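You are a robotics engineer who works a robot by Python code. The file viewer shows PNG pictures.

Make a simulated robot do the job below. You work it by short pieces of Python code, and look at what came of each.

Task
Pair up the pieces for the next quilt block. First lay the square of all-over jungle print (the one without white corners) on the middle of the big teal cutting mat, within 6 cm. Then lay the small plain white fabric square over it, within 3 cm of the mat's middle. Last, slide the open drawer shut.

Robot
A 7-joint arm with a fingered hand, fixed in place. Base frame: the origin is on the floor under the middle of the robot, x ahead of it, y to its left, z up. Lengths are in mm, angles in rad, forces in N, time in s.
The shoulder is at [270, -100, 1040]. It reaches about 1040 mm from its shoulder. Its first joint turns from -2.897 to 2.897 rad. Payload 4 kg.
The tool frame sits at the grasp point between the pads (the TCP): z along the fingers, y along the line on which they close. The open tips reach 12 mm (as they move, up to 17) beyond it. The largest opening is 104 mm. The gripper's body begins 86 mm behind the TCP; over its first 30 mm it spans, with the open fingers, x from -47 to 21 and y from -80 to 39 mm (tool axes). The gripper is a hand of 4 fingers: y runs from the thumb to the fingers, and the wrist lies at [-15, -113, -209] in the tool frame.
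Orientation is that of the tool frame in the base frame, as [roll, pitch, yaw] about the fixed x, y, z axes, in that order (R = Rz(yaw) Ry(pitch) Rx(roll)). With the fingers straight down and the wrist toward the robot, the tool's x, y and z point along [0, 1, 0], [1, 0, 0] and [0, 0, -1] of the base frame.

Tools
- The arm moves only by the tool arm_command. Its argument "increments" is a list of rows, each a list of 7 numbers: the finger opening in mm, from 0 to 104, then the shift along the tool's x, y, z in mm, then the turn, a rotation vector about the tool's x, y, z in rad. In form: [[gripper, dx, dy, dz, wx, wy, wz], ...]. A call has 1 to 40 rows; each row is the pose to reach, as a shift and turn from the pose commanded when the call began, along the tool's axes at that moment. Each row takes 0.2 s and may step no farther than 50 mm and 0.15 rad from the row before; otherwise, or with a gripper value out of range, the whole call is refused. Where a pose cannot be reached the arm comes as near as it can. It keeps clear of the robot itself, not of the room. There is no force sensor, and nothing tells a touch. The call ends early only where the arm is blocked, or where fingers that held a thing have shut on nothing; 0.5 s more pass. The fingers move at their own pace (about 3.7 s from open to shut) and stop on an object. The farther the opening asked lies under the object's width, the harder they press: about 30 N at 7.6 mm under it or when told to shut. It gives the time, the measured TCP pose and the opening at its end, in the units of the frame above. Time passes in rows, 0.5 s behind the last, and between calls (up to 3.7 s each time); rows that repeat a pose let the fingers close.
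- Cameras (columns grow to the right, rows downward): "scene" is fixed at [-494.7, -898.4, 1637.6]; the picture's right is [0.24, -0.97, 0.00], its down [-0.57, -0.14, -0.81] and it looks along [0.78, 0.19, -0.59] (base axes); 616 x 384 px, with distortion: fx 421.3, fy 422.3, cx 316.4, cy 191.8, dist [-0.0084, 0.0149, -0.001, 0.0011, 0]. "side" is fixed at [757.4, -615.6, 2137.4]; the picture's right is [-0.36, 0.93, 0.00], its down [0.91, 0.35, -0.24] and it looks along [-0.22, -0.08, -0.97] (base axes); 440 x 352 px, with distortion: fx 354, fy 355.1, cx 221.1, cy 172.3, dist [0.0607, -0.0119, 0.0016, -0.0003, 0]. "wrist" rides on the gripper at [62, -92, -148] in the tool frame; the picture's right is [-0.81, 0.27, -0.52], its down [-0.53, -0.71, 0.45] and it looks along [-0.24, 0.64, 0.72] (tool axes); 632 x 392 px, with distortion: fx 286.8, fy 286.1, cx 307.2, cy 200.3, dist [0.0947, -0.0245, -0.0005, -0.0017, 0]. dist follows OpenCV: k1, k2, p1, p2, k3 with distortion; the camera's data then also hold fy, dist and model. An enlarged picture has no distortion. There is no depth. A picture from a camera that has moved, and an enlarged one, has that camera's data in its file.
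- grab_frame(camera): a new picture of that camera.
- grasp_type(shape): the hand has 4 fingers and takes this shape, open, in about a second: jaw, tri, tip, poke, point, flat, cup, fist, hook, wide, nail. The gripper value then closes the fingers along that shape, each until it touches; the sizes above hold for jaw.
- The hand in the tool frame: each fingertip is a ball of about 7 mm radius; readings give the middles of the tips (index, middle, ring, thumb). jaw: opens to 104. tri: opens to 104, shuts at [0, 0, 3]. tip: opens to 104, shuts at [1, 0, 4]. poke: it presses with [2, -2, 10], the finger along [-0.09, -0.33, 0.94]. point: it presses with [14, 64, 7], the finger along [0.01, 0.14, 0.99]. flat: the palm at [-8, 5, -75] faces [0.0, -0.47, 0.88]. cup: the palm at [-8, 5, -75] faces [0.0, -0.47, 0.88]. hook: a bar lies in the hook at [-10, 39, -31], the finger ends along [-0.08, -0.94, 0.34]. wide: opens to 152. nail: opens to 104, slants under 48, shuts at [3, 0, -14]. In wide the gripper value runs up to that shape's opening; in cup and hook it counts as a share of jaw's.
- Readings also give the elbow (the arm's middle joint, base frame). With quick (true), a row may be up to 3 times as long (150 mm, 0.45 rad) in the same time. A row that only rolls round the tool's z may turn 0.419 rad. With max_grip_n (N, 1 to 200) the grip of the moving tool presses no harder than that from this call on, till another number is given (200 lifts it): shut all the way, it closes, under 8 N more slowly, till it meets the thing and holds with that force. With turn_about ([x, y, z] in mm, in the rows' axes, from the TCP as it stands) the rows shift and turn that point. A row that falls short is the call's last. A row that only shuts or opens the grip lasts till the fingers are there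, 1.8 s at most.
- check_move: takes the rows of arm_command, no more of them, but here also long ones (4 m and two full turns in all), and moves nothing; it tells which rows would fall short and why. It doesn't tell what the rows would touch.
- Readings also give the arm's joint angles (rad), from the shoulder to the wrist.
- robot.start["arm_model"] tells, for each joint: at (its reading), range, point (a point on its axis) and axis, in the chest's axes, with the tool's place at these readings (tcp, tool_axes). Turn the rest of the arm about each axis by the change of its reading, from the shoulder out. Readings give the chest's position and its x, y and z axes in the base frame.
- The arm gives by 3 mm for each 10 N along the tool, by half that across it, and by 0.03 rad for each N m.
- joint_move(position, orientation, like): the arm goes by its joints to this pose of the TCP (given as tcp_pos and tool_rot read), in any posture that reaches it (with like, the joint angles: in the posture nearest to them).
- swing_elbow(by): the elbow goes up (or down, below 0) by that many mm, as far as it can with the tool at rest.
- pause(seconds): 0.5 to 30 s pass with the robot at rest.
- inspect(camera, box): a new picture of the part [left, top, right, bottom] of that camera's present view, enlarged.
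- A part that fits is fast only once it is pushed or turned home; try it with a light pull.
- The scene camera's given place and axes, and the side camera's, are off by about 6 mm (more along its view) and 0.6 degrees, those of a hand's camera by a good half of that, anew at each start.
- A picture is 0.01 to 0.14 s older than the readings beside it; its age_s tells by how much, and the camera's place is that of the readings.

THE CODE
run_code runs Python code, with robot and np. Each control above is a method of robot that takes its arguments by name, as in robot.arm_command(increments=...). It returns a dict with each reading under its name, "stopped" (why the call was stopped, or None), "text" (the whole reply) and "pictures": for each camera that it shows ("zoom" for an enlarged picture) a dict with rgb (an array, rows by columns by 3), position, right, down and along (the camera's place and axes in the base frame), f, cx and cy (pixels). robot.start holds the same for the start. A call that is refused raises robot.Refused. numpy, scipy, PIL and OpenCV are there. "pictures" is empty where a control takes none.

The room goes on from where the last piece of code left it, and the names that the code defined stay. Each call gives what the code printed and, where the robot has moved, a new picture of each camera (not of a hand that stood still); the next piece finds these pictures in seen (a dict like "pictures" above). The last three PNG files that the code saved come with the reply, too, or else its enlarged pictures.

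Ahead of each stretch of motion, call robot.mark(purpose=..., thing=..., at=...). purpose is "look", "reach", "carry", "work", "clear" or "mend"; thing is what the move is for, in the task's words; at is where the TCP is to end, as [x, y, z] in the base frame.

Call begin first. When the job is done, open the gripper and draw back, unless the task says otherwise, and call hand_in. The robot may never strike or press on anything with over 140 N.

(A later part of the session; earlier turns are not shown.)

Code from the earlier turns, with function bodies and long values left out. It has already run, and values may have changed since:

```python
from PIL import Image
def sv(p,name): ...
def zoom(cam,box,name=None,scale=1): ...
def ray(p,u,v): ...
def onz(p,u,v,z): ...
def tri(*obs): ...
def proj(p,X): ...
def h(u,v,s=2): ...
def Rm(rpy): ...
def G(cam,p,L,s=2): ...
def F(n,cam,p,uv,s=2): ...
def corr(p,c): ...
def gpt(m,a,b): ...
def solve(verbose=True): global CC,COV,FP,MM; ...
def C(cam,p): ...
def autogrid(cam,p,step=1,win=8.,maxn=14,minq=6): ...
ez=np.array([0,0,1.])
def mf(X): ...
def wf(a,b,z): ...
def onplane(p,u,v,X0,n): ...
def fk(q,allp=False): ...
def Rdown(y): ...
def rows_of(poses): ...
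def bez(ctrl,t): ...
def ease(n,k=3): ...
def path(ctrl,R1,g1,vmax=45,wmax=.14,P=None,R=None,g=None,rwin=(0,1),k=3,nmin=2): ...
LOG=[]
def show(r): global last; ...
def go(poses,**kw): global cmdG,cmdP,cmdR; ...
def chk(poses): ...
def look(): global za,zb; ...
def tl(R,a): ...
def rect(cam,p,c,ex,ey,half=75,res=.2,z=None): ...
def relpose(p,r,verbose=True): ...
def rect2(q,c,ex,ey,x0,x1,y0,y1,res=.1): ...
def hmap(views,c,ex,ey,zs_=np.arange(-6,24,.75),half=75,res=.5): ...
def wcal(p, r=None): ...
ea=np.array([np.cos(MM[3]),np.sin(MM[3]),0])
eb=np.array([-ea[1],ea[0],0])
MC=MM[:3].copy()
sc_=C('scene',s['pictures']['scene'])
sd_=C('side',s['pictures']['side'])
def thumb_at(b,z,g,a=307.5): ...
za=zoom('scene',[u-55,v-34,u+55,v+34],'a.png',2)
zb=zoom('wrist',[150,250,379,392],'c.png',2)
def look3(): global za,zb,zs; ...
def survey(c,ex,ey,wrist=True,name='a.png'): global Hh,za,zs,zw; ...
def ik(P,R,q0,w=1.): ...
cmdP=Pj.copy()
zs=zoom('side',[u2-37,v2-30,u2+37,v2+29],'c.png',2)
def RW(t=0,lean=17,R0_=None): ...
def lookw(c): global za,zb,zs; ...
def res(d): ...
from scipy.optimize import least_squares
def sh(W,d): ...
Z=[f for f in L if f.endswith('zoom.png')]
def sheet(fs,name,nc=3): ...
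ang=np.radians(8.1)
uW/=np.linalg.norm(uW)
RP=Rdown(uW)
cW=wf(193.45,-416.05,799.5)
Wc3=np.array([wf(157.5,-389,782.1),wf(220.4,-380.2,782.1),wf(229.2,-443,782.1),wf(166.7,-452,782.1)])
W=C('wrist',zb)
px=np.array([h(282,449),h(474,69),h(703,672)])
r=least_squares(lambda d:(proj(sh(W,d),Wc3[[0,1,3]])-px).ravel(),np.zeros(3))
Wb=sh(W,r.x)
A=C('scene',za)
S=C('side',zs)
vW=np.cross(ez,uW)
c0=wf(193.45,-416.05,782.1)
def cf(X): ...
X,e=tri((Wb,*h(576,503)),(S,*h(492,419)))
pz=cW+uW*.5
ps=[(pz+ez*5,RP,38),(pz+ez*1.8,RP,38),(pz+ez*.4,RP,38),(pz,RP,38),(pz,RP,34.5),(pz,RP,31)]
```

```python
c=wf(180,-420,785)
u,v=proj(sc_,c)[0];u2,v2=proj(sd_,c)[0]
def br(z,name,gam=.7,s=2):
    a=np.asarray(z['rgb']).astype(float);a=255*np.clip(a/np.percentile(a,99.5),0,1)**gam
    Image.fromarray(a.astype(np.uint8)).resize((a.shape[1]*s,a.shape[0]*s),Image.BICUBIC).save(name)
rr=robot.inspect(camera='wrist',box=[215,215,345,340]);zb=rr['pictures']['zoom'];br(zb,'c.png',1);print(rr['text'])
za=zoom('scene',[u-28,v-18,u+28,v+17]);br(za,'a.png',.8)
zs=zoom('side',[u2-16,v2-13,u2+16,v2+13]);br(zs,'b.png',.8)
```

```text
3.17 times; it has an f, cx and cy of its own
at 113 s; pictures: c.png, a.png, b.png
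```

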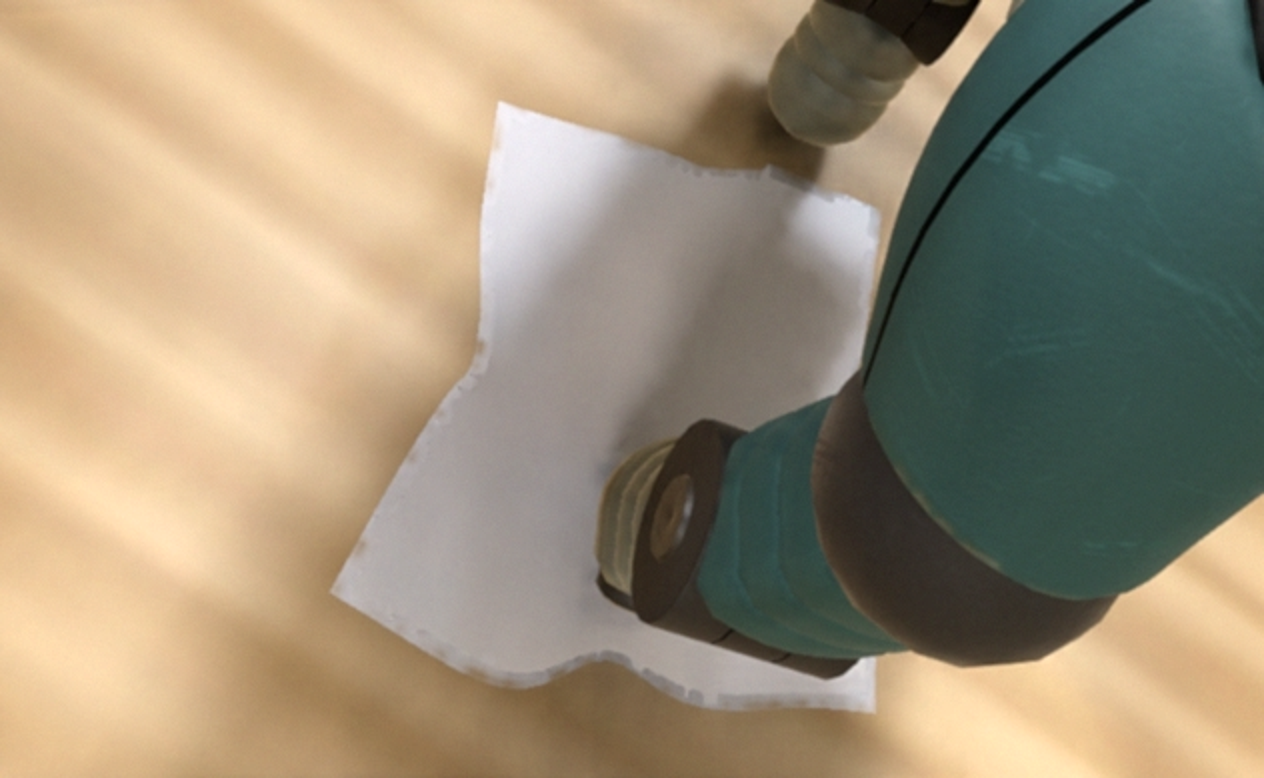

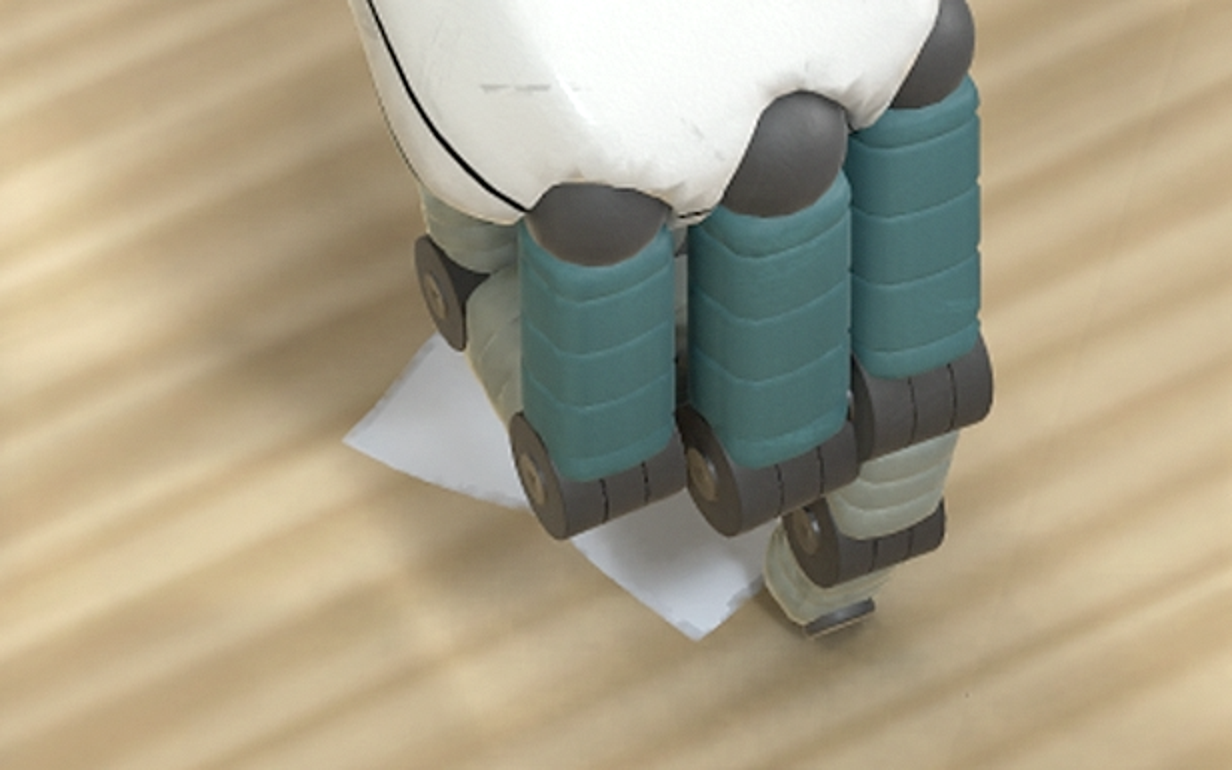

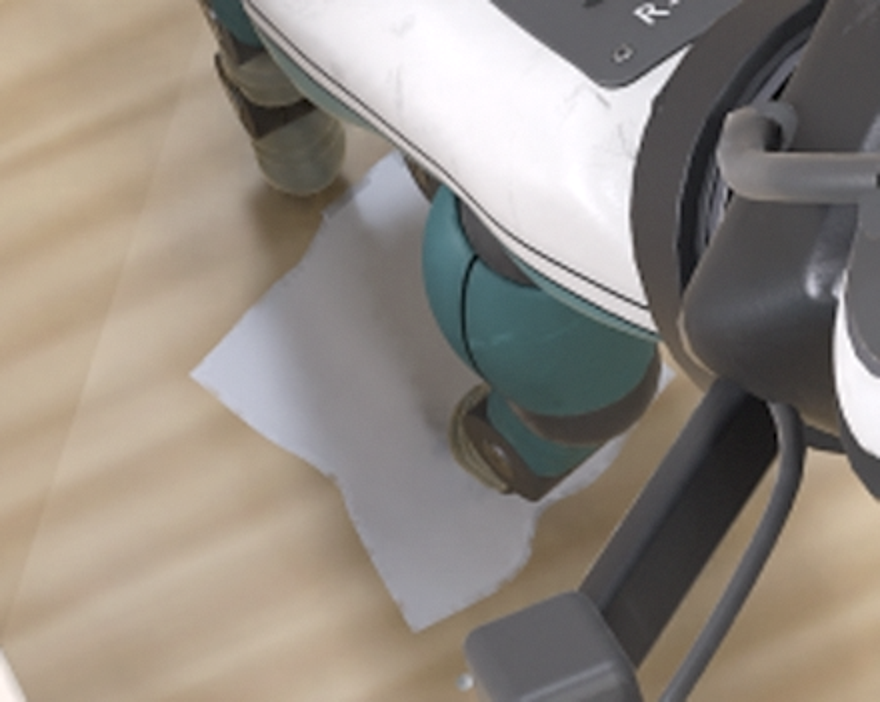

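```python
W=C('wrist',zb);A=C('scene',za);S=C('side',zs)
obs={'c_top':((W,499,100),(S,189,376)),'c_left':((W,331,593),(S,415,633)),'notchL':((W,482,348),(S,333,480)),'markL':((W,361,548),(S,401,604)),
'notchT':((W,606,651),(S,538,512)),'markT':((W,510,687),(S,505,584)),'spikeI':((W,767,165),(S,321,215)),'notchI':((W,695,168),(S,298,262)),
'c_far':((W,880,207),(S,397,151),(A,698,642)),'c_bot':((W,876,714),(S,677,377),(A,342,440))}
for k,o in obs.items():
    X,e=tri(*[(c,*h(u,v)) for c,u,v in o]);print(k,mf(X),cf(X),e)
X,e=tri((W,*h(830,84)),(A,*h(817,572)),(S,*h(303,154)));print('index',X,e,cf(X))
print(last['text'])
```

```text
c_top [ 193.  -384.1  787.2] [ 4.1 31.7  5.1] [0.5, 0.5]
c_left [ 142.7 -396.7  789.7] [-47.5  26.3   7.6] [0.6, 0.6]
notchL [ 168.9 -396.1  789.6] [-21.5  23.2   7.5] [0.6, 0.6]
markL [ 147.7 -397.   788.5] [-42.6  25.3   6.4] [0.5, 0.5]
notchT [ 149.4 -418.4  799.1] [-44.    3.9  17. ] [0.1, 0.1]
markT [ 135.  -404.2  821.9] [-56.2  20.   39.8] [1.3, 1.3]
spikeI [ 207.8 -412.8  787.4] [14.7  1.2  5.3] [0.3, 0.3]
notchI [ 203.1 -406.7  785.3] [10.9  7.9  3.2] [0.0, 0.0]
c_far [ 215.2 -428.9  782.6] [ 19.7 -15.7   0.5] [1.2, 1.3, 0.4]
c_bot [ 165.6 -451.9  782.5] [-32.6 -31.6   0.4] [1.0, 1.1, 0.2]
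index [ 194.8 -652.8  789.8] [1.6, 0.7, 1.6] [25.1 -1.6  7.7]
time_s: 112.9
tcp_pos: [211.3, -634.8, 795.4]
tool_rot: [-3.142, 0.002, -0.646]
finger_gap: 30.1
shape: tip
fingertips: [[-0.6, 25.2, 4.3], [-8.5, -3.6, -47.4], [-25.2, -6.7, -55.7], [-0.8, -29.3, 4.3]]
joint angles: [-0.77, -0.979, -2.14, 2.208, -2.047, 1.087, 2.217]
elbow: [32.5, -375.0, 1257.3]
joints allow a turn about the tool's z of: [1.745, -2.094]
chest position: [271.3, -1.2, 1039.7]
chest axes: [[1.0, 0.0, -0.001], [0.0, 1.0, 0.0019], [0.001, -0.0019, 1.0]]
stopped in row 6: the held thing left the tool; the commanded pose is now the measured one
at 113 s; pictures: none, as the robot has not moved
```

```python
for k,o in obs.items():
    c,u,v=o[1];print(k,cf(onz(S,*h(u,v),782.3)),cf(onz(W,*h(*o[0][1:]),782.3)))
print(vW@eb, cf(np.array(last['tcp_pos'])))
for uv in ((525,510),(575,545)):print(cf(onz(A,*h(*uv),782.3)))
```

```text
c_top [ 5.2 30.8  0.2] [ 7.3 30.3  0.2]
c_left [-46.4  24.6   0.2] [-44.9  24.1   0.2]
notchL [-19.9  21.6   0.2] [-17.9  20.8   0.2]
markL [-41.5  23.8   0.2] [-40.3  23.4   0.2]
notchT [-40.3  -1.5   0.2] [-38.3  -2.4   0.2]
markT [-47.1   9.    0.2] [-45.1   5.2   0.2]
spikeI [16.1 -0.1  0.2] [18.1 -1.   0.2]
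notchI [11.7  7.   0.2] [12.8  7.   0.2]
c_far [ 18.6 -15.5   0.2] [ 21.4 -16.1   0.2]
c_bot [-33.6 -31.    0.2] [-31.5 -32.3   0.2]
0.9900236577165576 [ 0.8  0.7 13.3]
[ -9.6 -20.6   0.2]
[ -1.4 -19.    0.2]
at 113 s; pictures: none, as the robot has not moved
```

```python
cmdP=np.array([211.1,-634.4,794.2]);cmdR=RP
a2=np.radians(12);uW2=uW*np.cos(a2)+vW*np.sin(a2);RP2=Rdown(uW2)
c2=c0+uW*(-14)+vW*2;c2[2]=793.4
robot.mark(purpose='mend',thing='small plain white fabric square',at=c2.tolist())
ps=path([cmdP+ez*14,c2+ez*14,c2],RP2,28,vmax=7,wmax=.08,rwin=(.2,.85),k=2)
ps=[(p,R,31 if i<2 else 28) for i,(p,R,g) in enumerate(ps)]
for p in ps: print(mf(p[0]),mf(p[0]+p[1]@np.array([62,-92,-148])),p[2])
chk(ps);go(ps,max_grip_n=2)
lookw(wf(185,-420,782))
```

```text
[ 193.8 -415.7  796.8] [  94.  -367.3  944.8] 31
[ 192.  -415.7  801.6] [  91.1 -369.7  949.6] 31
[ 186.4 -415.9  804.3] [  82.4 -377.3  952.3] 28
[ 181.2 -416.   800.8] [  74.6 -385.2  948.8] 28
[ 179.5 -416.   796. ] [  71.8 -389.4  944. ] 28
[ 179.3 -416.   793.4] [  71.6 -389.4  941.4] 28
6 every row is in reach
fingertips at the last pose, as now bent (base frame): [[210.0, -646.0, 787.0], [216.0, -616.0, 840.0], [202.0, -606.0, 848.0], [233.0, -597.0, 788.0]]
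time_s: 114.5
tcp_pos: [221.4, -623.1, 794.3]
tool_rot: [3.14, -0.001, -0.434]
finger_gap: 28.9
shape: tip
fingertips: [[0.3, 21.2, 3.7], [-8.2, -4.2, -47.2], [-25.9, -6.6, -55.1], [-0.2, -20.3, 3.3]]
joint angles: [-0.716, -0.976, -2.128, 2.265, -2.168, 0.99, 2.112]
elbow: [17.8, -365.0, 1256.7]
joints allow a turn about the tool's z of: [1.745, -1.92]
chest position: [271.2, -1.2, 1039.7]
chest axes: [[1.0, 0.0, -0.0009], [0.0, 1.0, 0.0018], [0.0009, -0.0018, 1.0]]
stopped None cmd [ 221.3 -623.8  793.4] err [0.1 0.7 0.9] rot err [-0.002  0.001 -0.004]
tips world [[212.8, -642.5, 790.6], [215.7, -615.8, 841.5], [200.7, -606.1, 849.4], [229.8, -604.6, 791.0]]
at 115 s; pictures: scene, wrist, side, a.png, b.png, c.png
```

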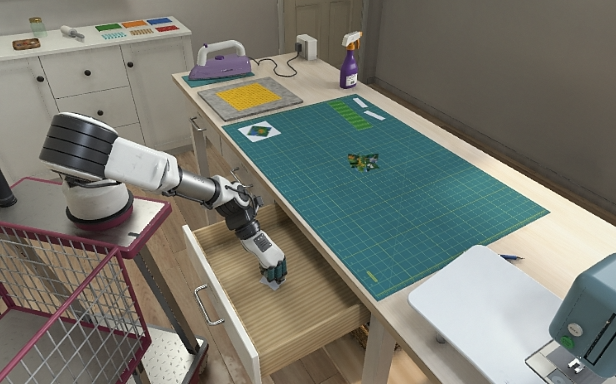

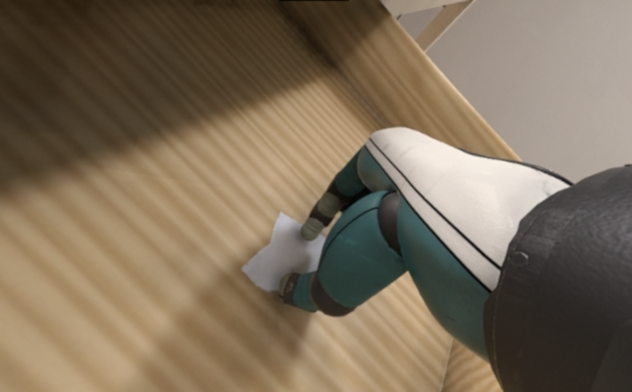

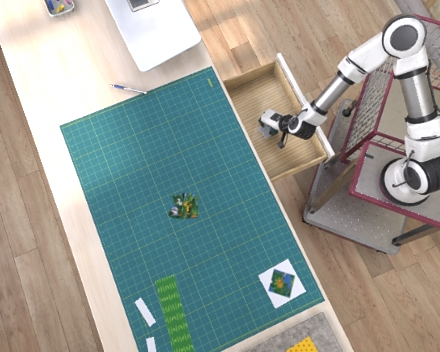

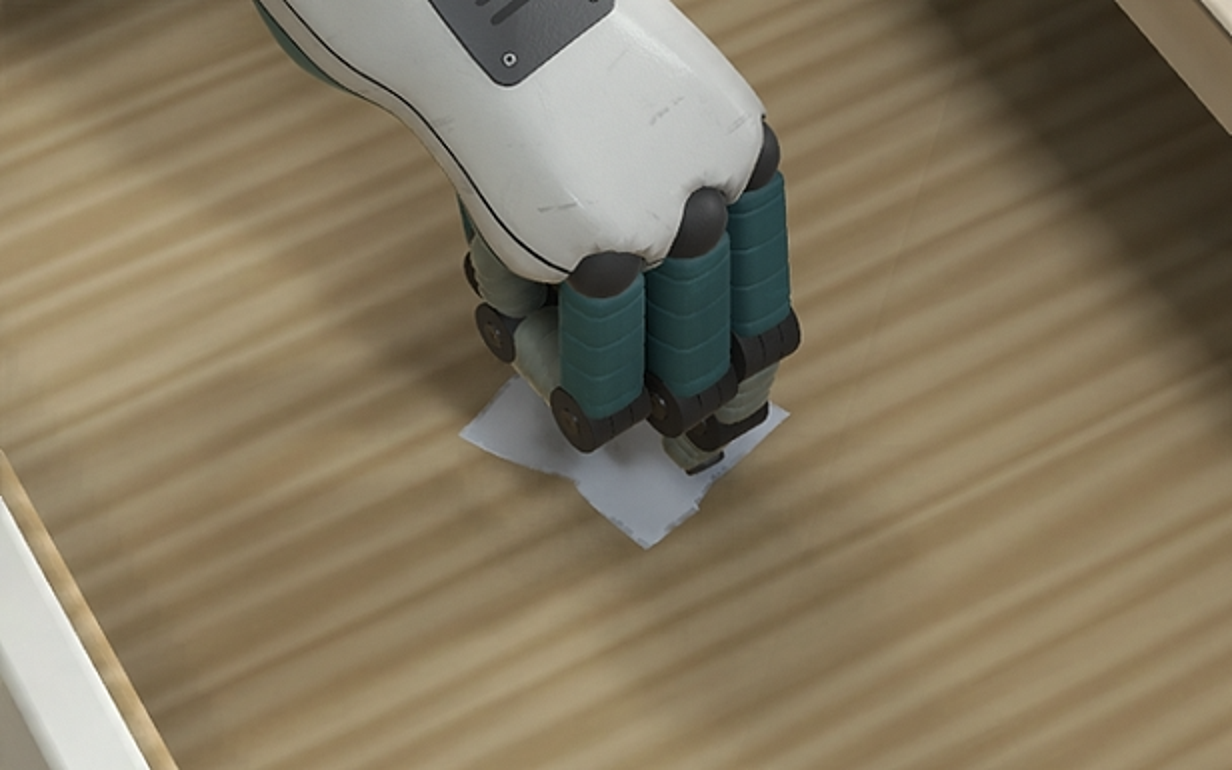

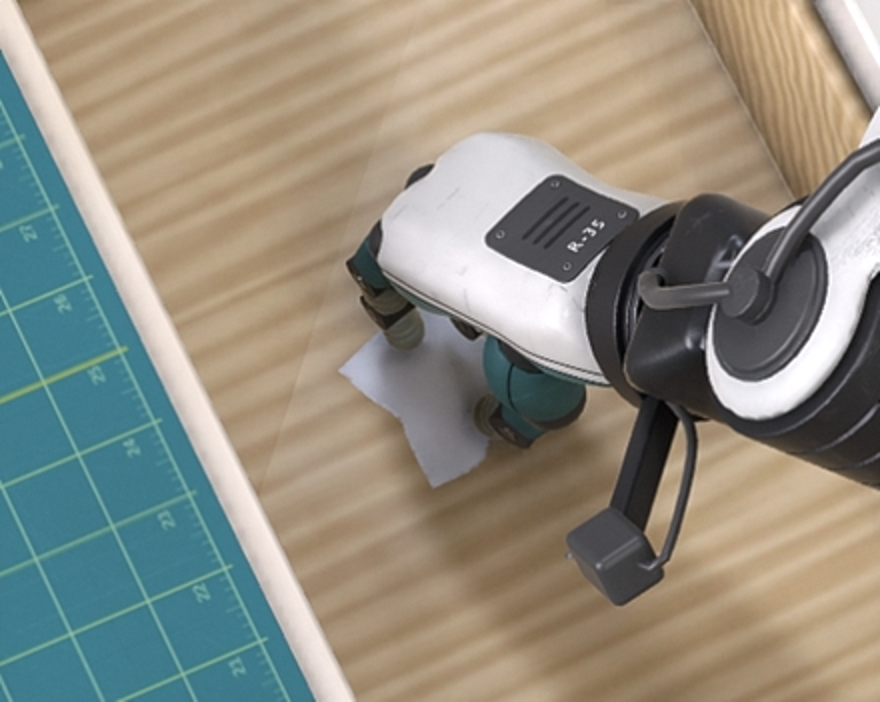

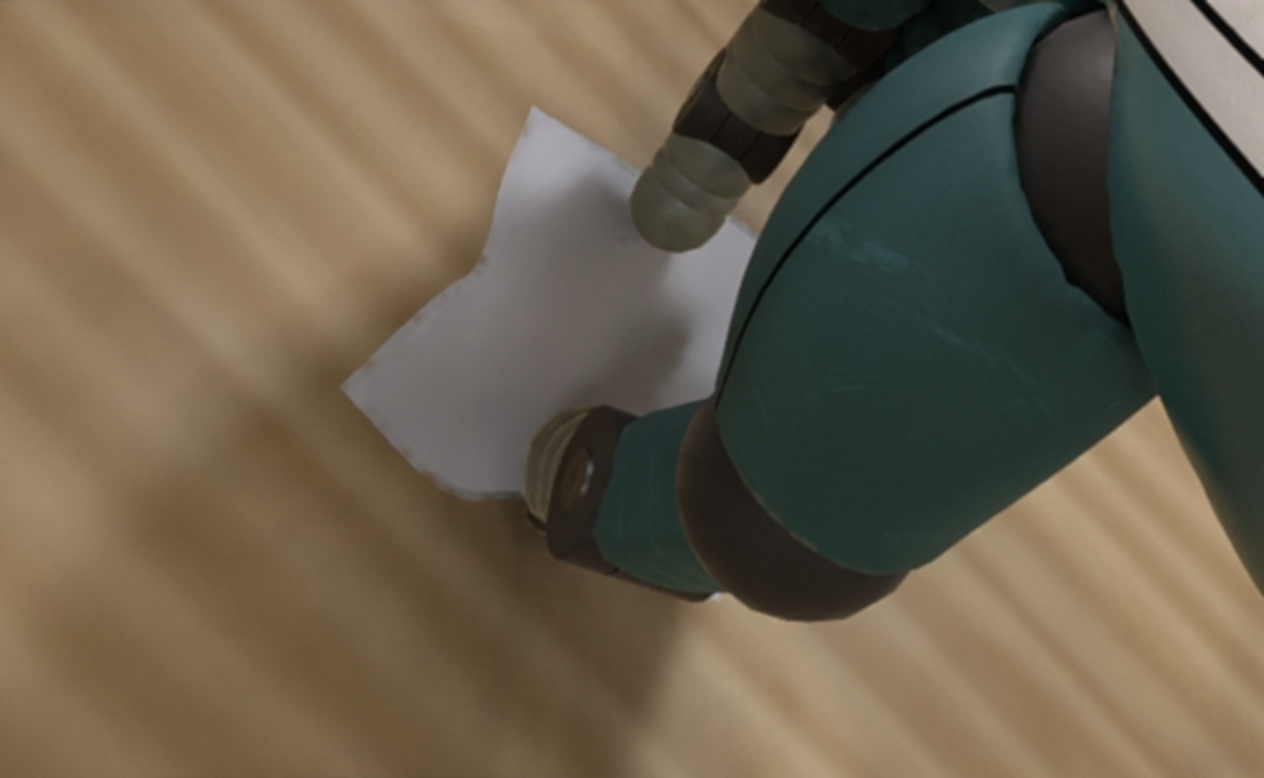

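```python
def look2(c,wbox=[225,195,355,325]):
    global za,zs,zb,W,A,S
    u,v=proj(sc_,c)[0];u2,v2=proj(sd_,c)[0]
    za=zoom('scene',[u-28,v-18,u+28,v+17]);br(za,'a.png',.9)
    zs=zoom('side',[u2-16,v2-13,u2+16,v2+13]);br(zs,'b.png',.8)
    zb=zoom('wrist',wbox);br(zb,'c.png',1.2)
    W=C('wrist',zb);A=C('scene',za);S=C('side',zs)
look2(wf(183,-417,785))
for t in ([212.8, -642.5, 782.5],[229.8, -604.6, 782.5]):
    print(cf(t),[((proj(c,np.array(t))+.5)*2-.5).round() for c in (A,S,W)])
```

```text
[6.1 6.5 0.4] [array([[741., 479.]]), array([[348., 290.]]), array([[707., 255.]])]
[-34.4  -2.8   0.4] [array([[487., 317.]]), array([[550., 476.]]), array([[597., 573.]])]
at 115 s; pictures: a.png, b.png, c.png
```

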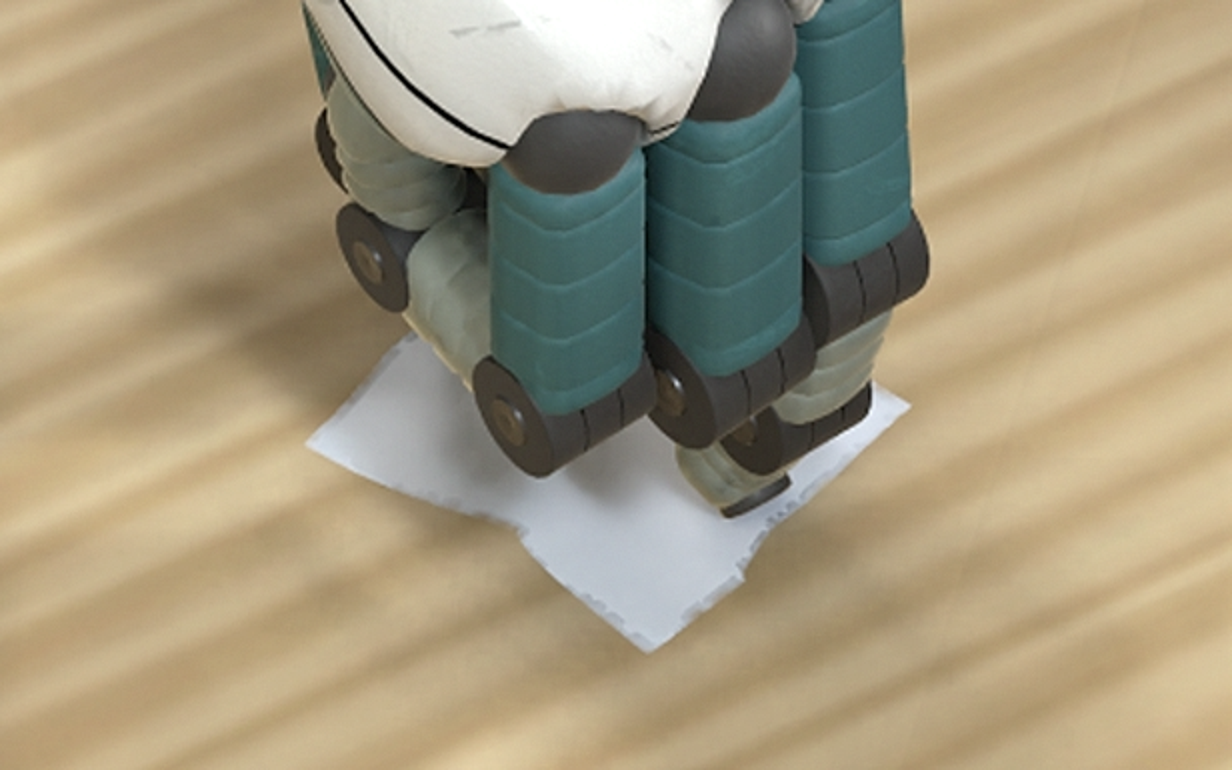

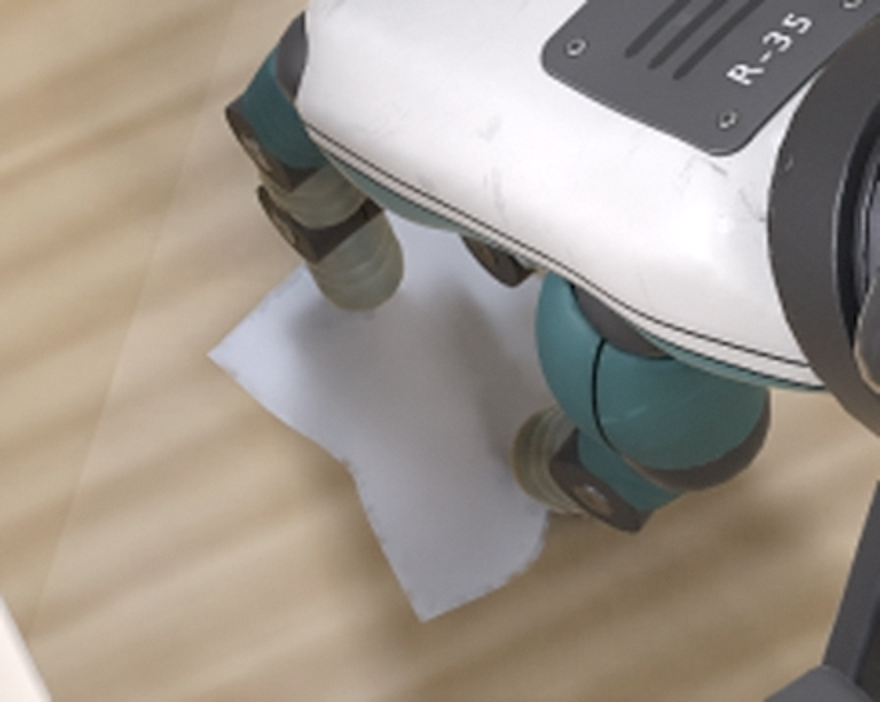

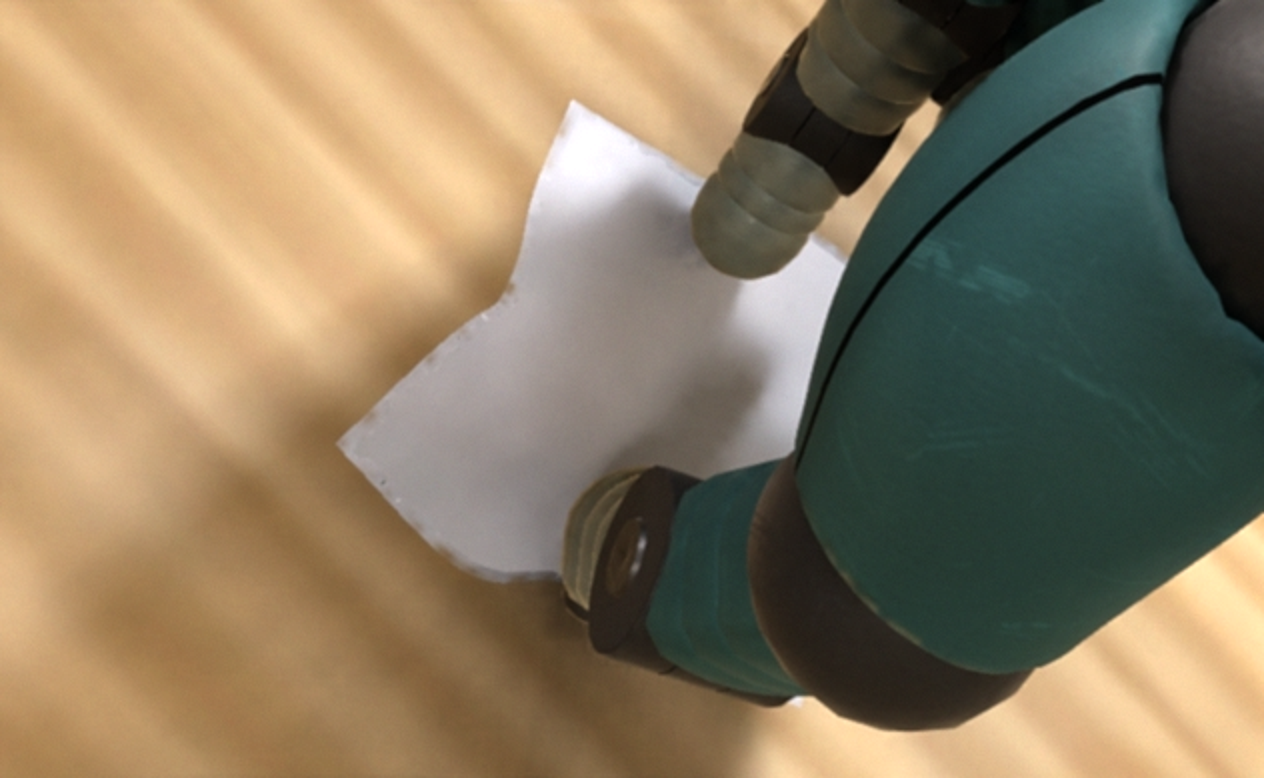

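```python
for i,(P,R,g,r) in enumerate(LOG):
    extra=[l for l in r['text'].split('\n') if not l.startswith(('time_s','tcp_pos','tool_rot','finger_gap','shape','fingertips','joint','elbow','chest'))]
    if extra or r['stopped']: print(i,r['time_s'],g,extra)
print([ (i,LOG[i][3]['fingertips'][0],LOG[i][3]['fingertips'][3]) for i in (14,15,16,17,22,23,24,25)])
sheet([f for f in Z if 200<=int(f[:3])<=225][-18:],'a.png')
u,v=proj(sc_,MC)[0];u2,v2=proj(sd_,MC)[0]
br(zoom('scene',[u-28,v-18,u+28,v+17]),'b.png',.8);br(zoom('side',[u2-24,v2-20,u2+24,v2+20]),'c.png',.8)
```

```text
39 112.9 31 ['stopped in row 6: the held thing left the tool; the commanded pose is now the measured one']
[(14, [-0.1, 17.9, 4.4], [-0.4, -19.3, 2.4]), (15, [-0.1, 12.9, 4.4], [-0.3, -14.9, 3.0]), (16, [1.5, 4.8, 4.3], [-0.3, -7.3, 4.1]), (17, [2.3, 6.0, 5.1], [-1.7, -6.0, 3.2]), (22, [0.9, 17.0, 3.4], [0.3, -16.7, 2.6]), (23, [1.6, 7.5, 2.9], [0.9, -6.8, 2.5]), (24, [1.3, 5.8, 3.0], [0.6, -7.0, 2.1]), (25, [1.3, 5.8, 3.0], [0.6, -7.0, 2.1])]
at 115 s; pictures: b.png, c.png
```

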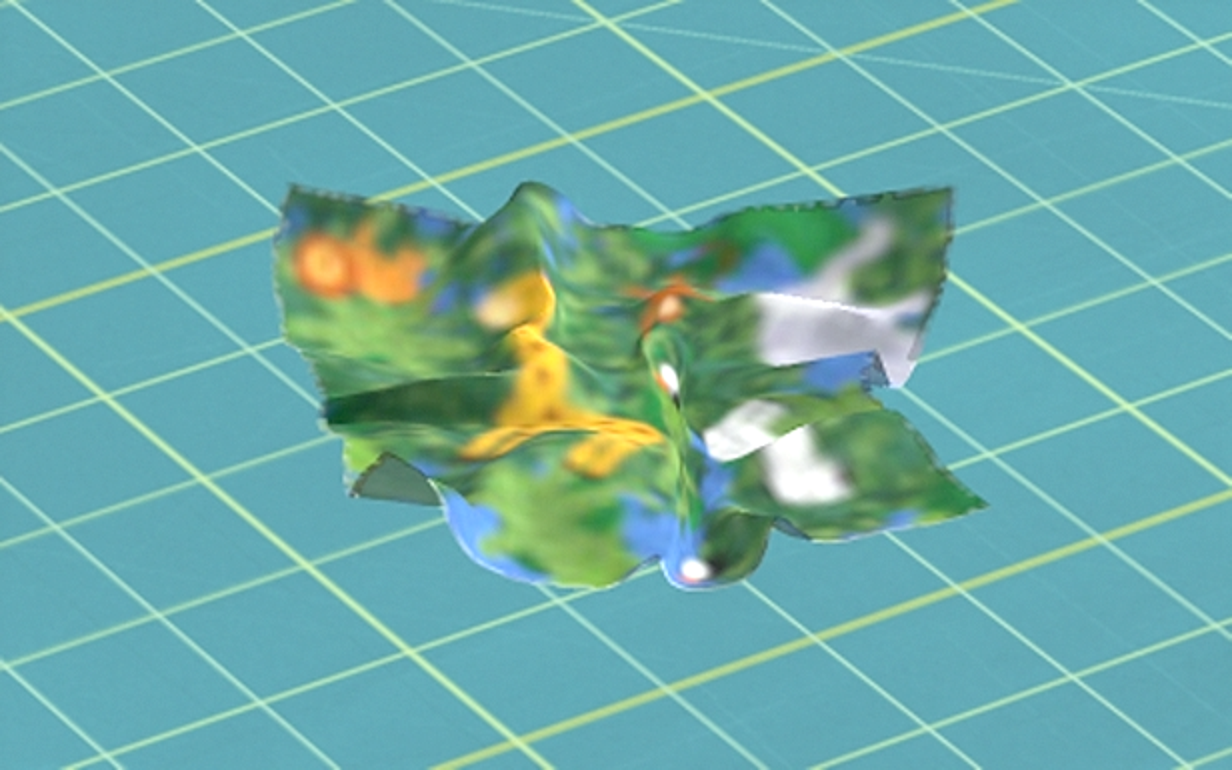

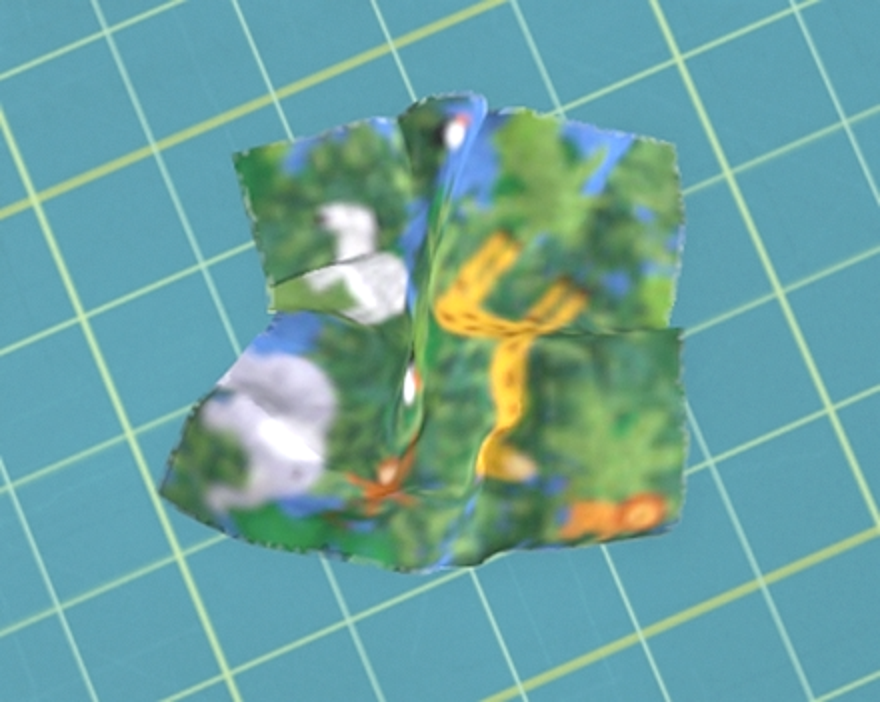

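```python
p=cmdP-ez*.8
robot.mark(purpose='mend',thing='small plain white fabric square',at=p.tolist())
go([(p,RP2,28),(p,RP2,24.5),(p,RP2,21)],max_grip_n=2)
look2(wf(183,-417,785))
```

```text
time_s: 115.6
tcp_pos: [221.3, -625.2, 794.2]
tool_rot: [3.136, -0.002, -0.436]
finger_gap: 24.2
shape: tip
fingertips: [[-0.6, 19.8, 4.1], [-8.1, -4.0, -50.3], [-25.1, -7.2, -57.9], [0.6, -18.4, 3.6]]
joint angles: [-0.716, -0.976, -2.128, 2.265, -2.171, 0.991, 2.114]
elbow: [17.8, -365.0, 1256.7]
joints allow a turn about the tool's z of: [1.745, -1.92]
chest position: [271.3, -1.3, 1039.7]
chest axes: [[1.0, 0.0, -0.0009], [0.0, 1.0, 0.0019], [0.0009, -0.0019, 1.0]]
stopped None cmd [ 221.3 -623.8  792.6] err [ 0.  -1.4  1.6] rot err [-0.006  0.002 -0.002]
tips world [[212.4, -642.9, 790.2], [215.7, -617.9, 844.5], [201.6, -607.7, 852.0], [229.6, -608.8, 790.5]]
at 116 s; pictures: scene, wrist, side, a.png, b.png, c.png
```

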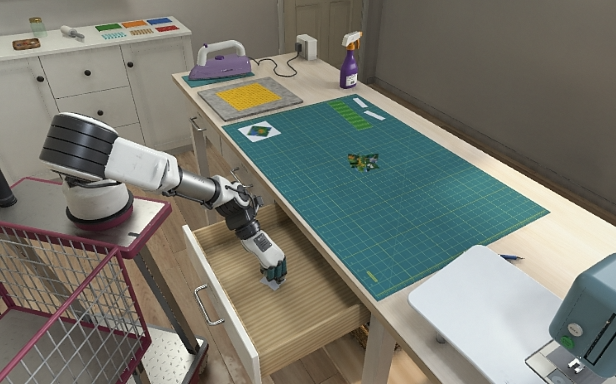

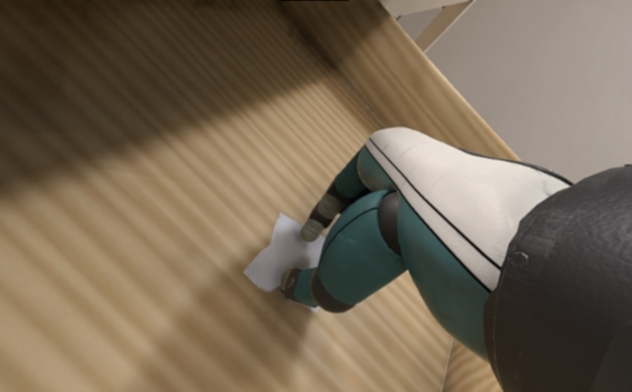

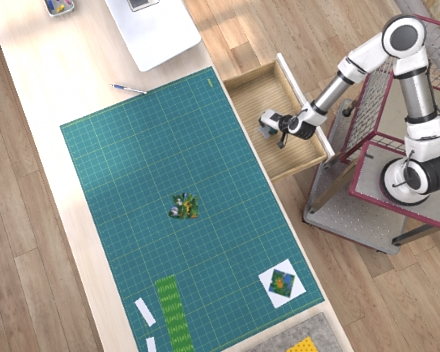

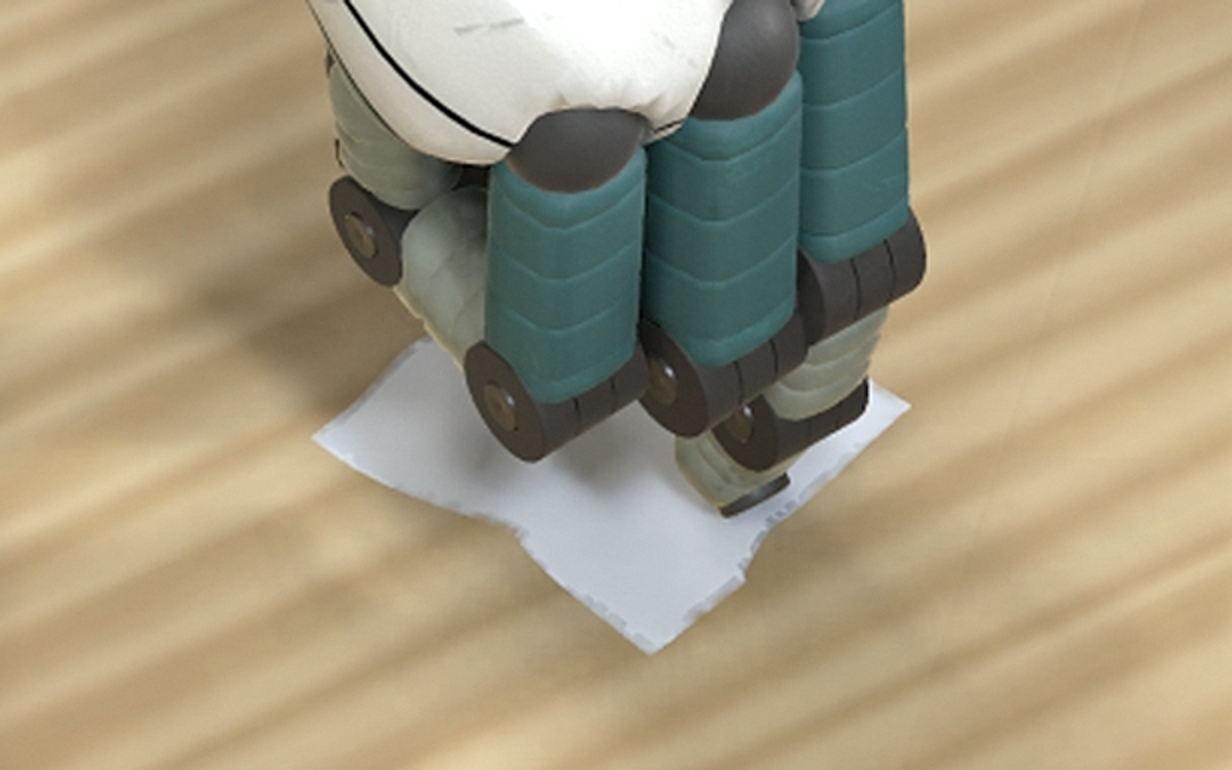

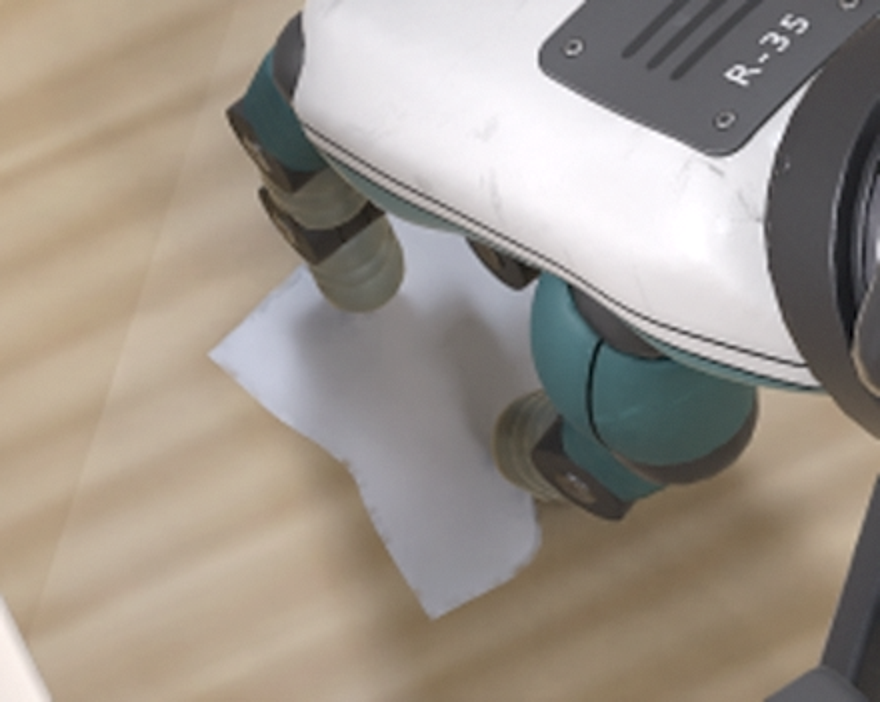

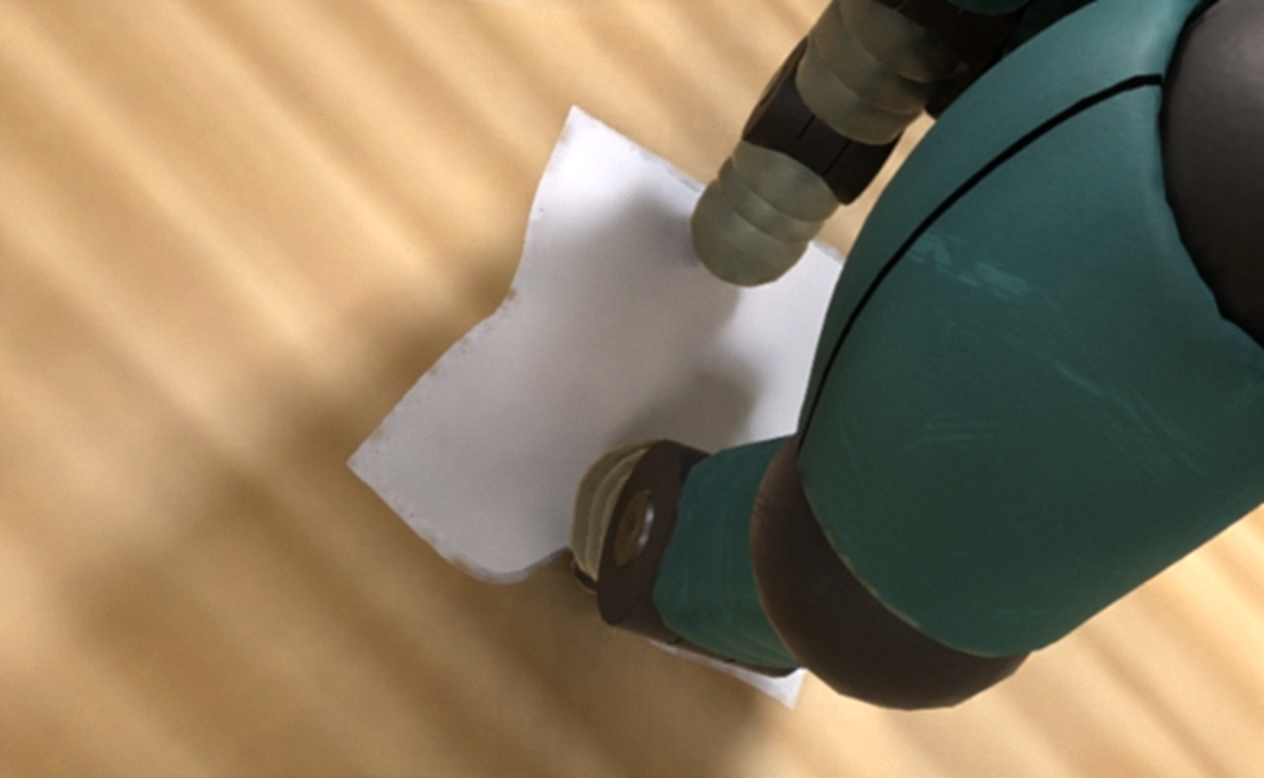

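```python
go([(p,RP2,12)],max_grip_n=4)
look2(wf(183,-417,785))
```

```text
time_s: 116.5
tcp_pos: [221.2, -624.0, 792.9]
tool_rot: [3.139, -0.003, -0.435]
finger_gap: 18.9
shape: tip
fingertips: [[1.0, 14.0, 3.6], [-7.3, -4.2, -55.1], [-24.7, -6.4, -61.9], [0.6, -12.5, 2.1]]
joint angles: [-0.716, -0.977, -2.129, 2.265, -2.169, 0.99, 2.112]
elbow: [16.5, -365.2, 1262.2]
joints allow a turn about the tool's z of: [1.745, -1.92]
chest position: [271.3, -1.3, 1039.7]
chest axes: [[1.0, 0.0, -0.0009], [0.0, 1.0, 0.0019], [0.0009, -0.0019, 1.0]]
stopped None cmd [ 221.3 -623.8  792.6] err [-0.1 -0.2  0.3] rot err [-0.003  0.003 -0.003]
tips world [[216.2, -637.1, 789.3], [216.3, -616.9, 848.0], [201.4, -607.6, 854.7], [227.0, -612.9, 790.8]]
at 117 s; pictures: scene, wrist, side, a.png, b.png, c.png
```

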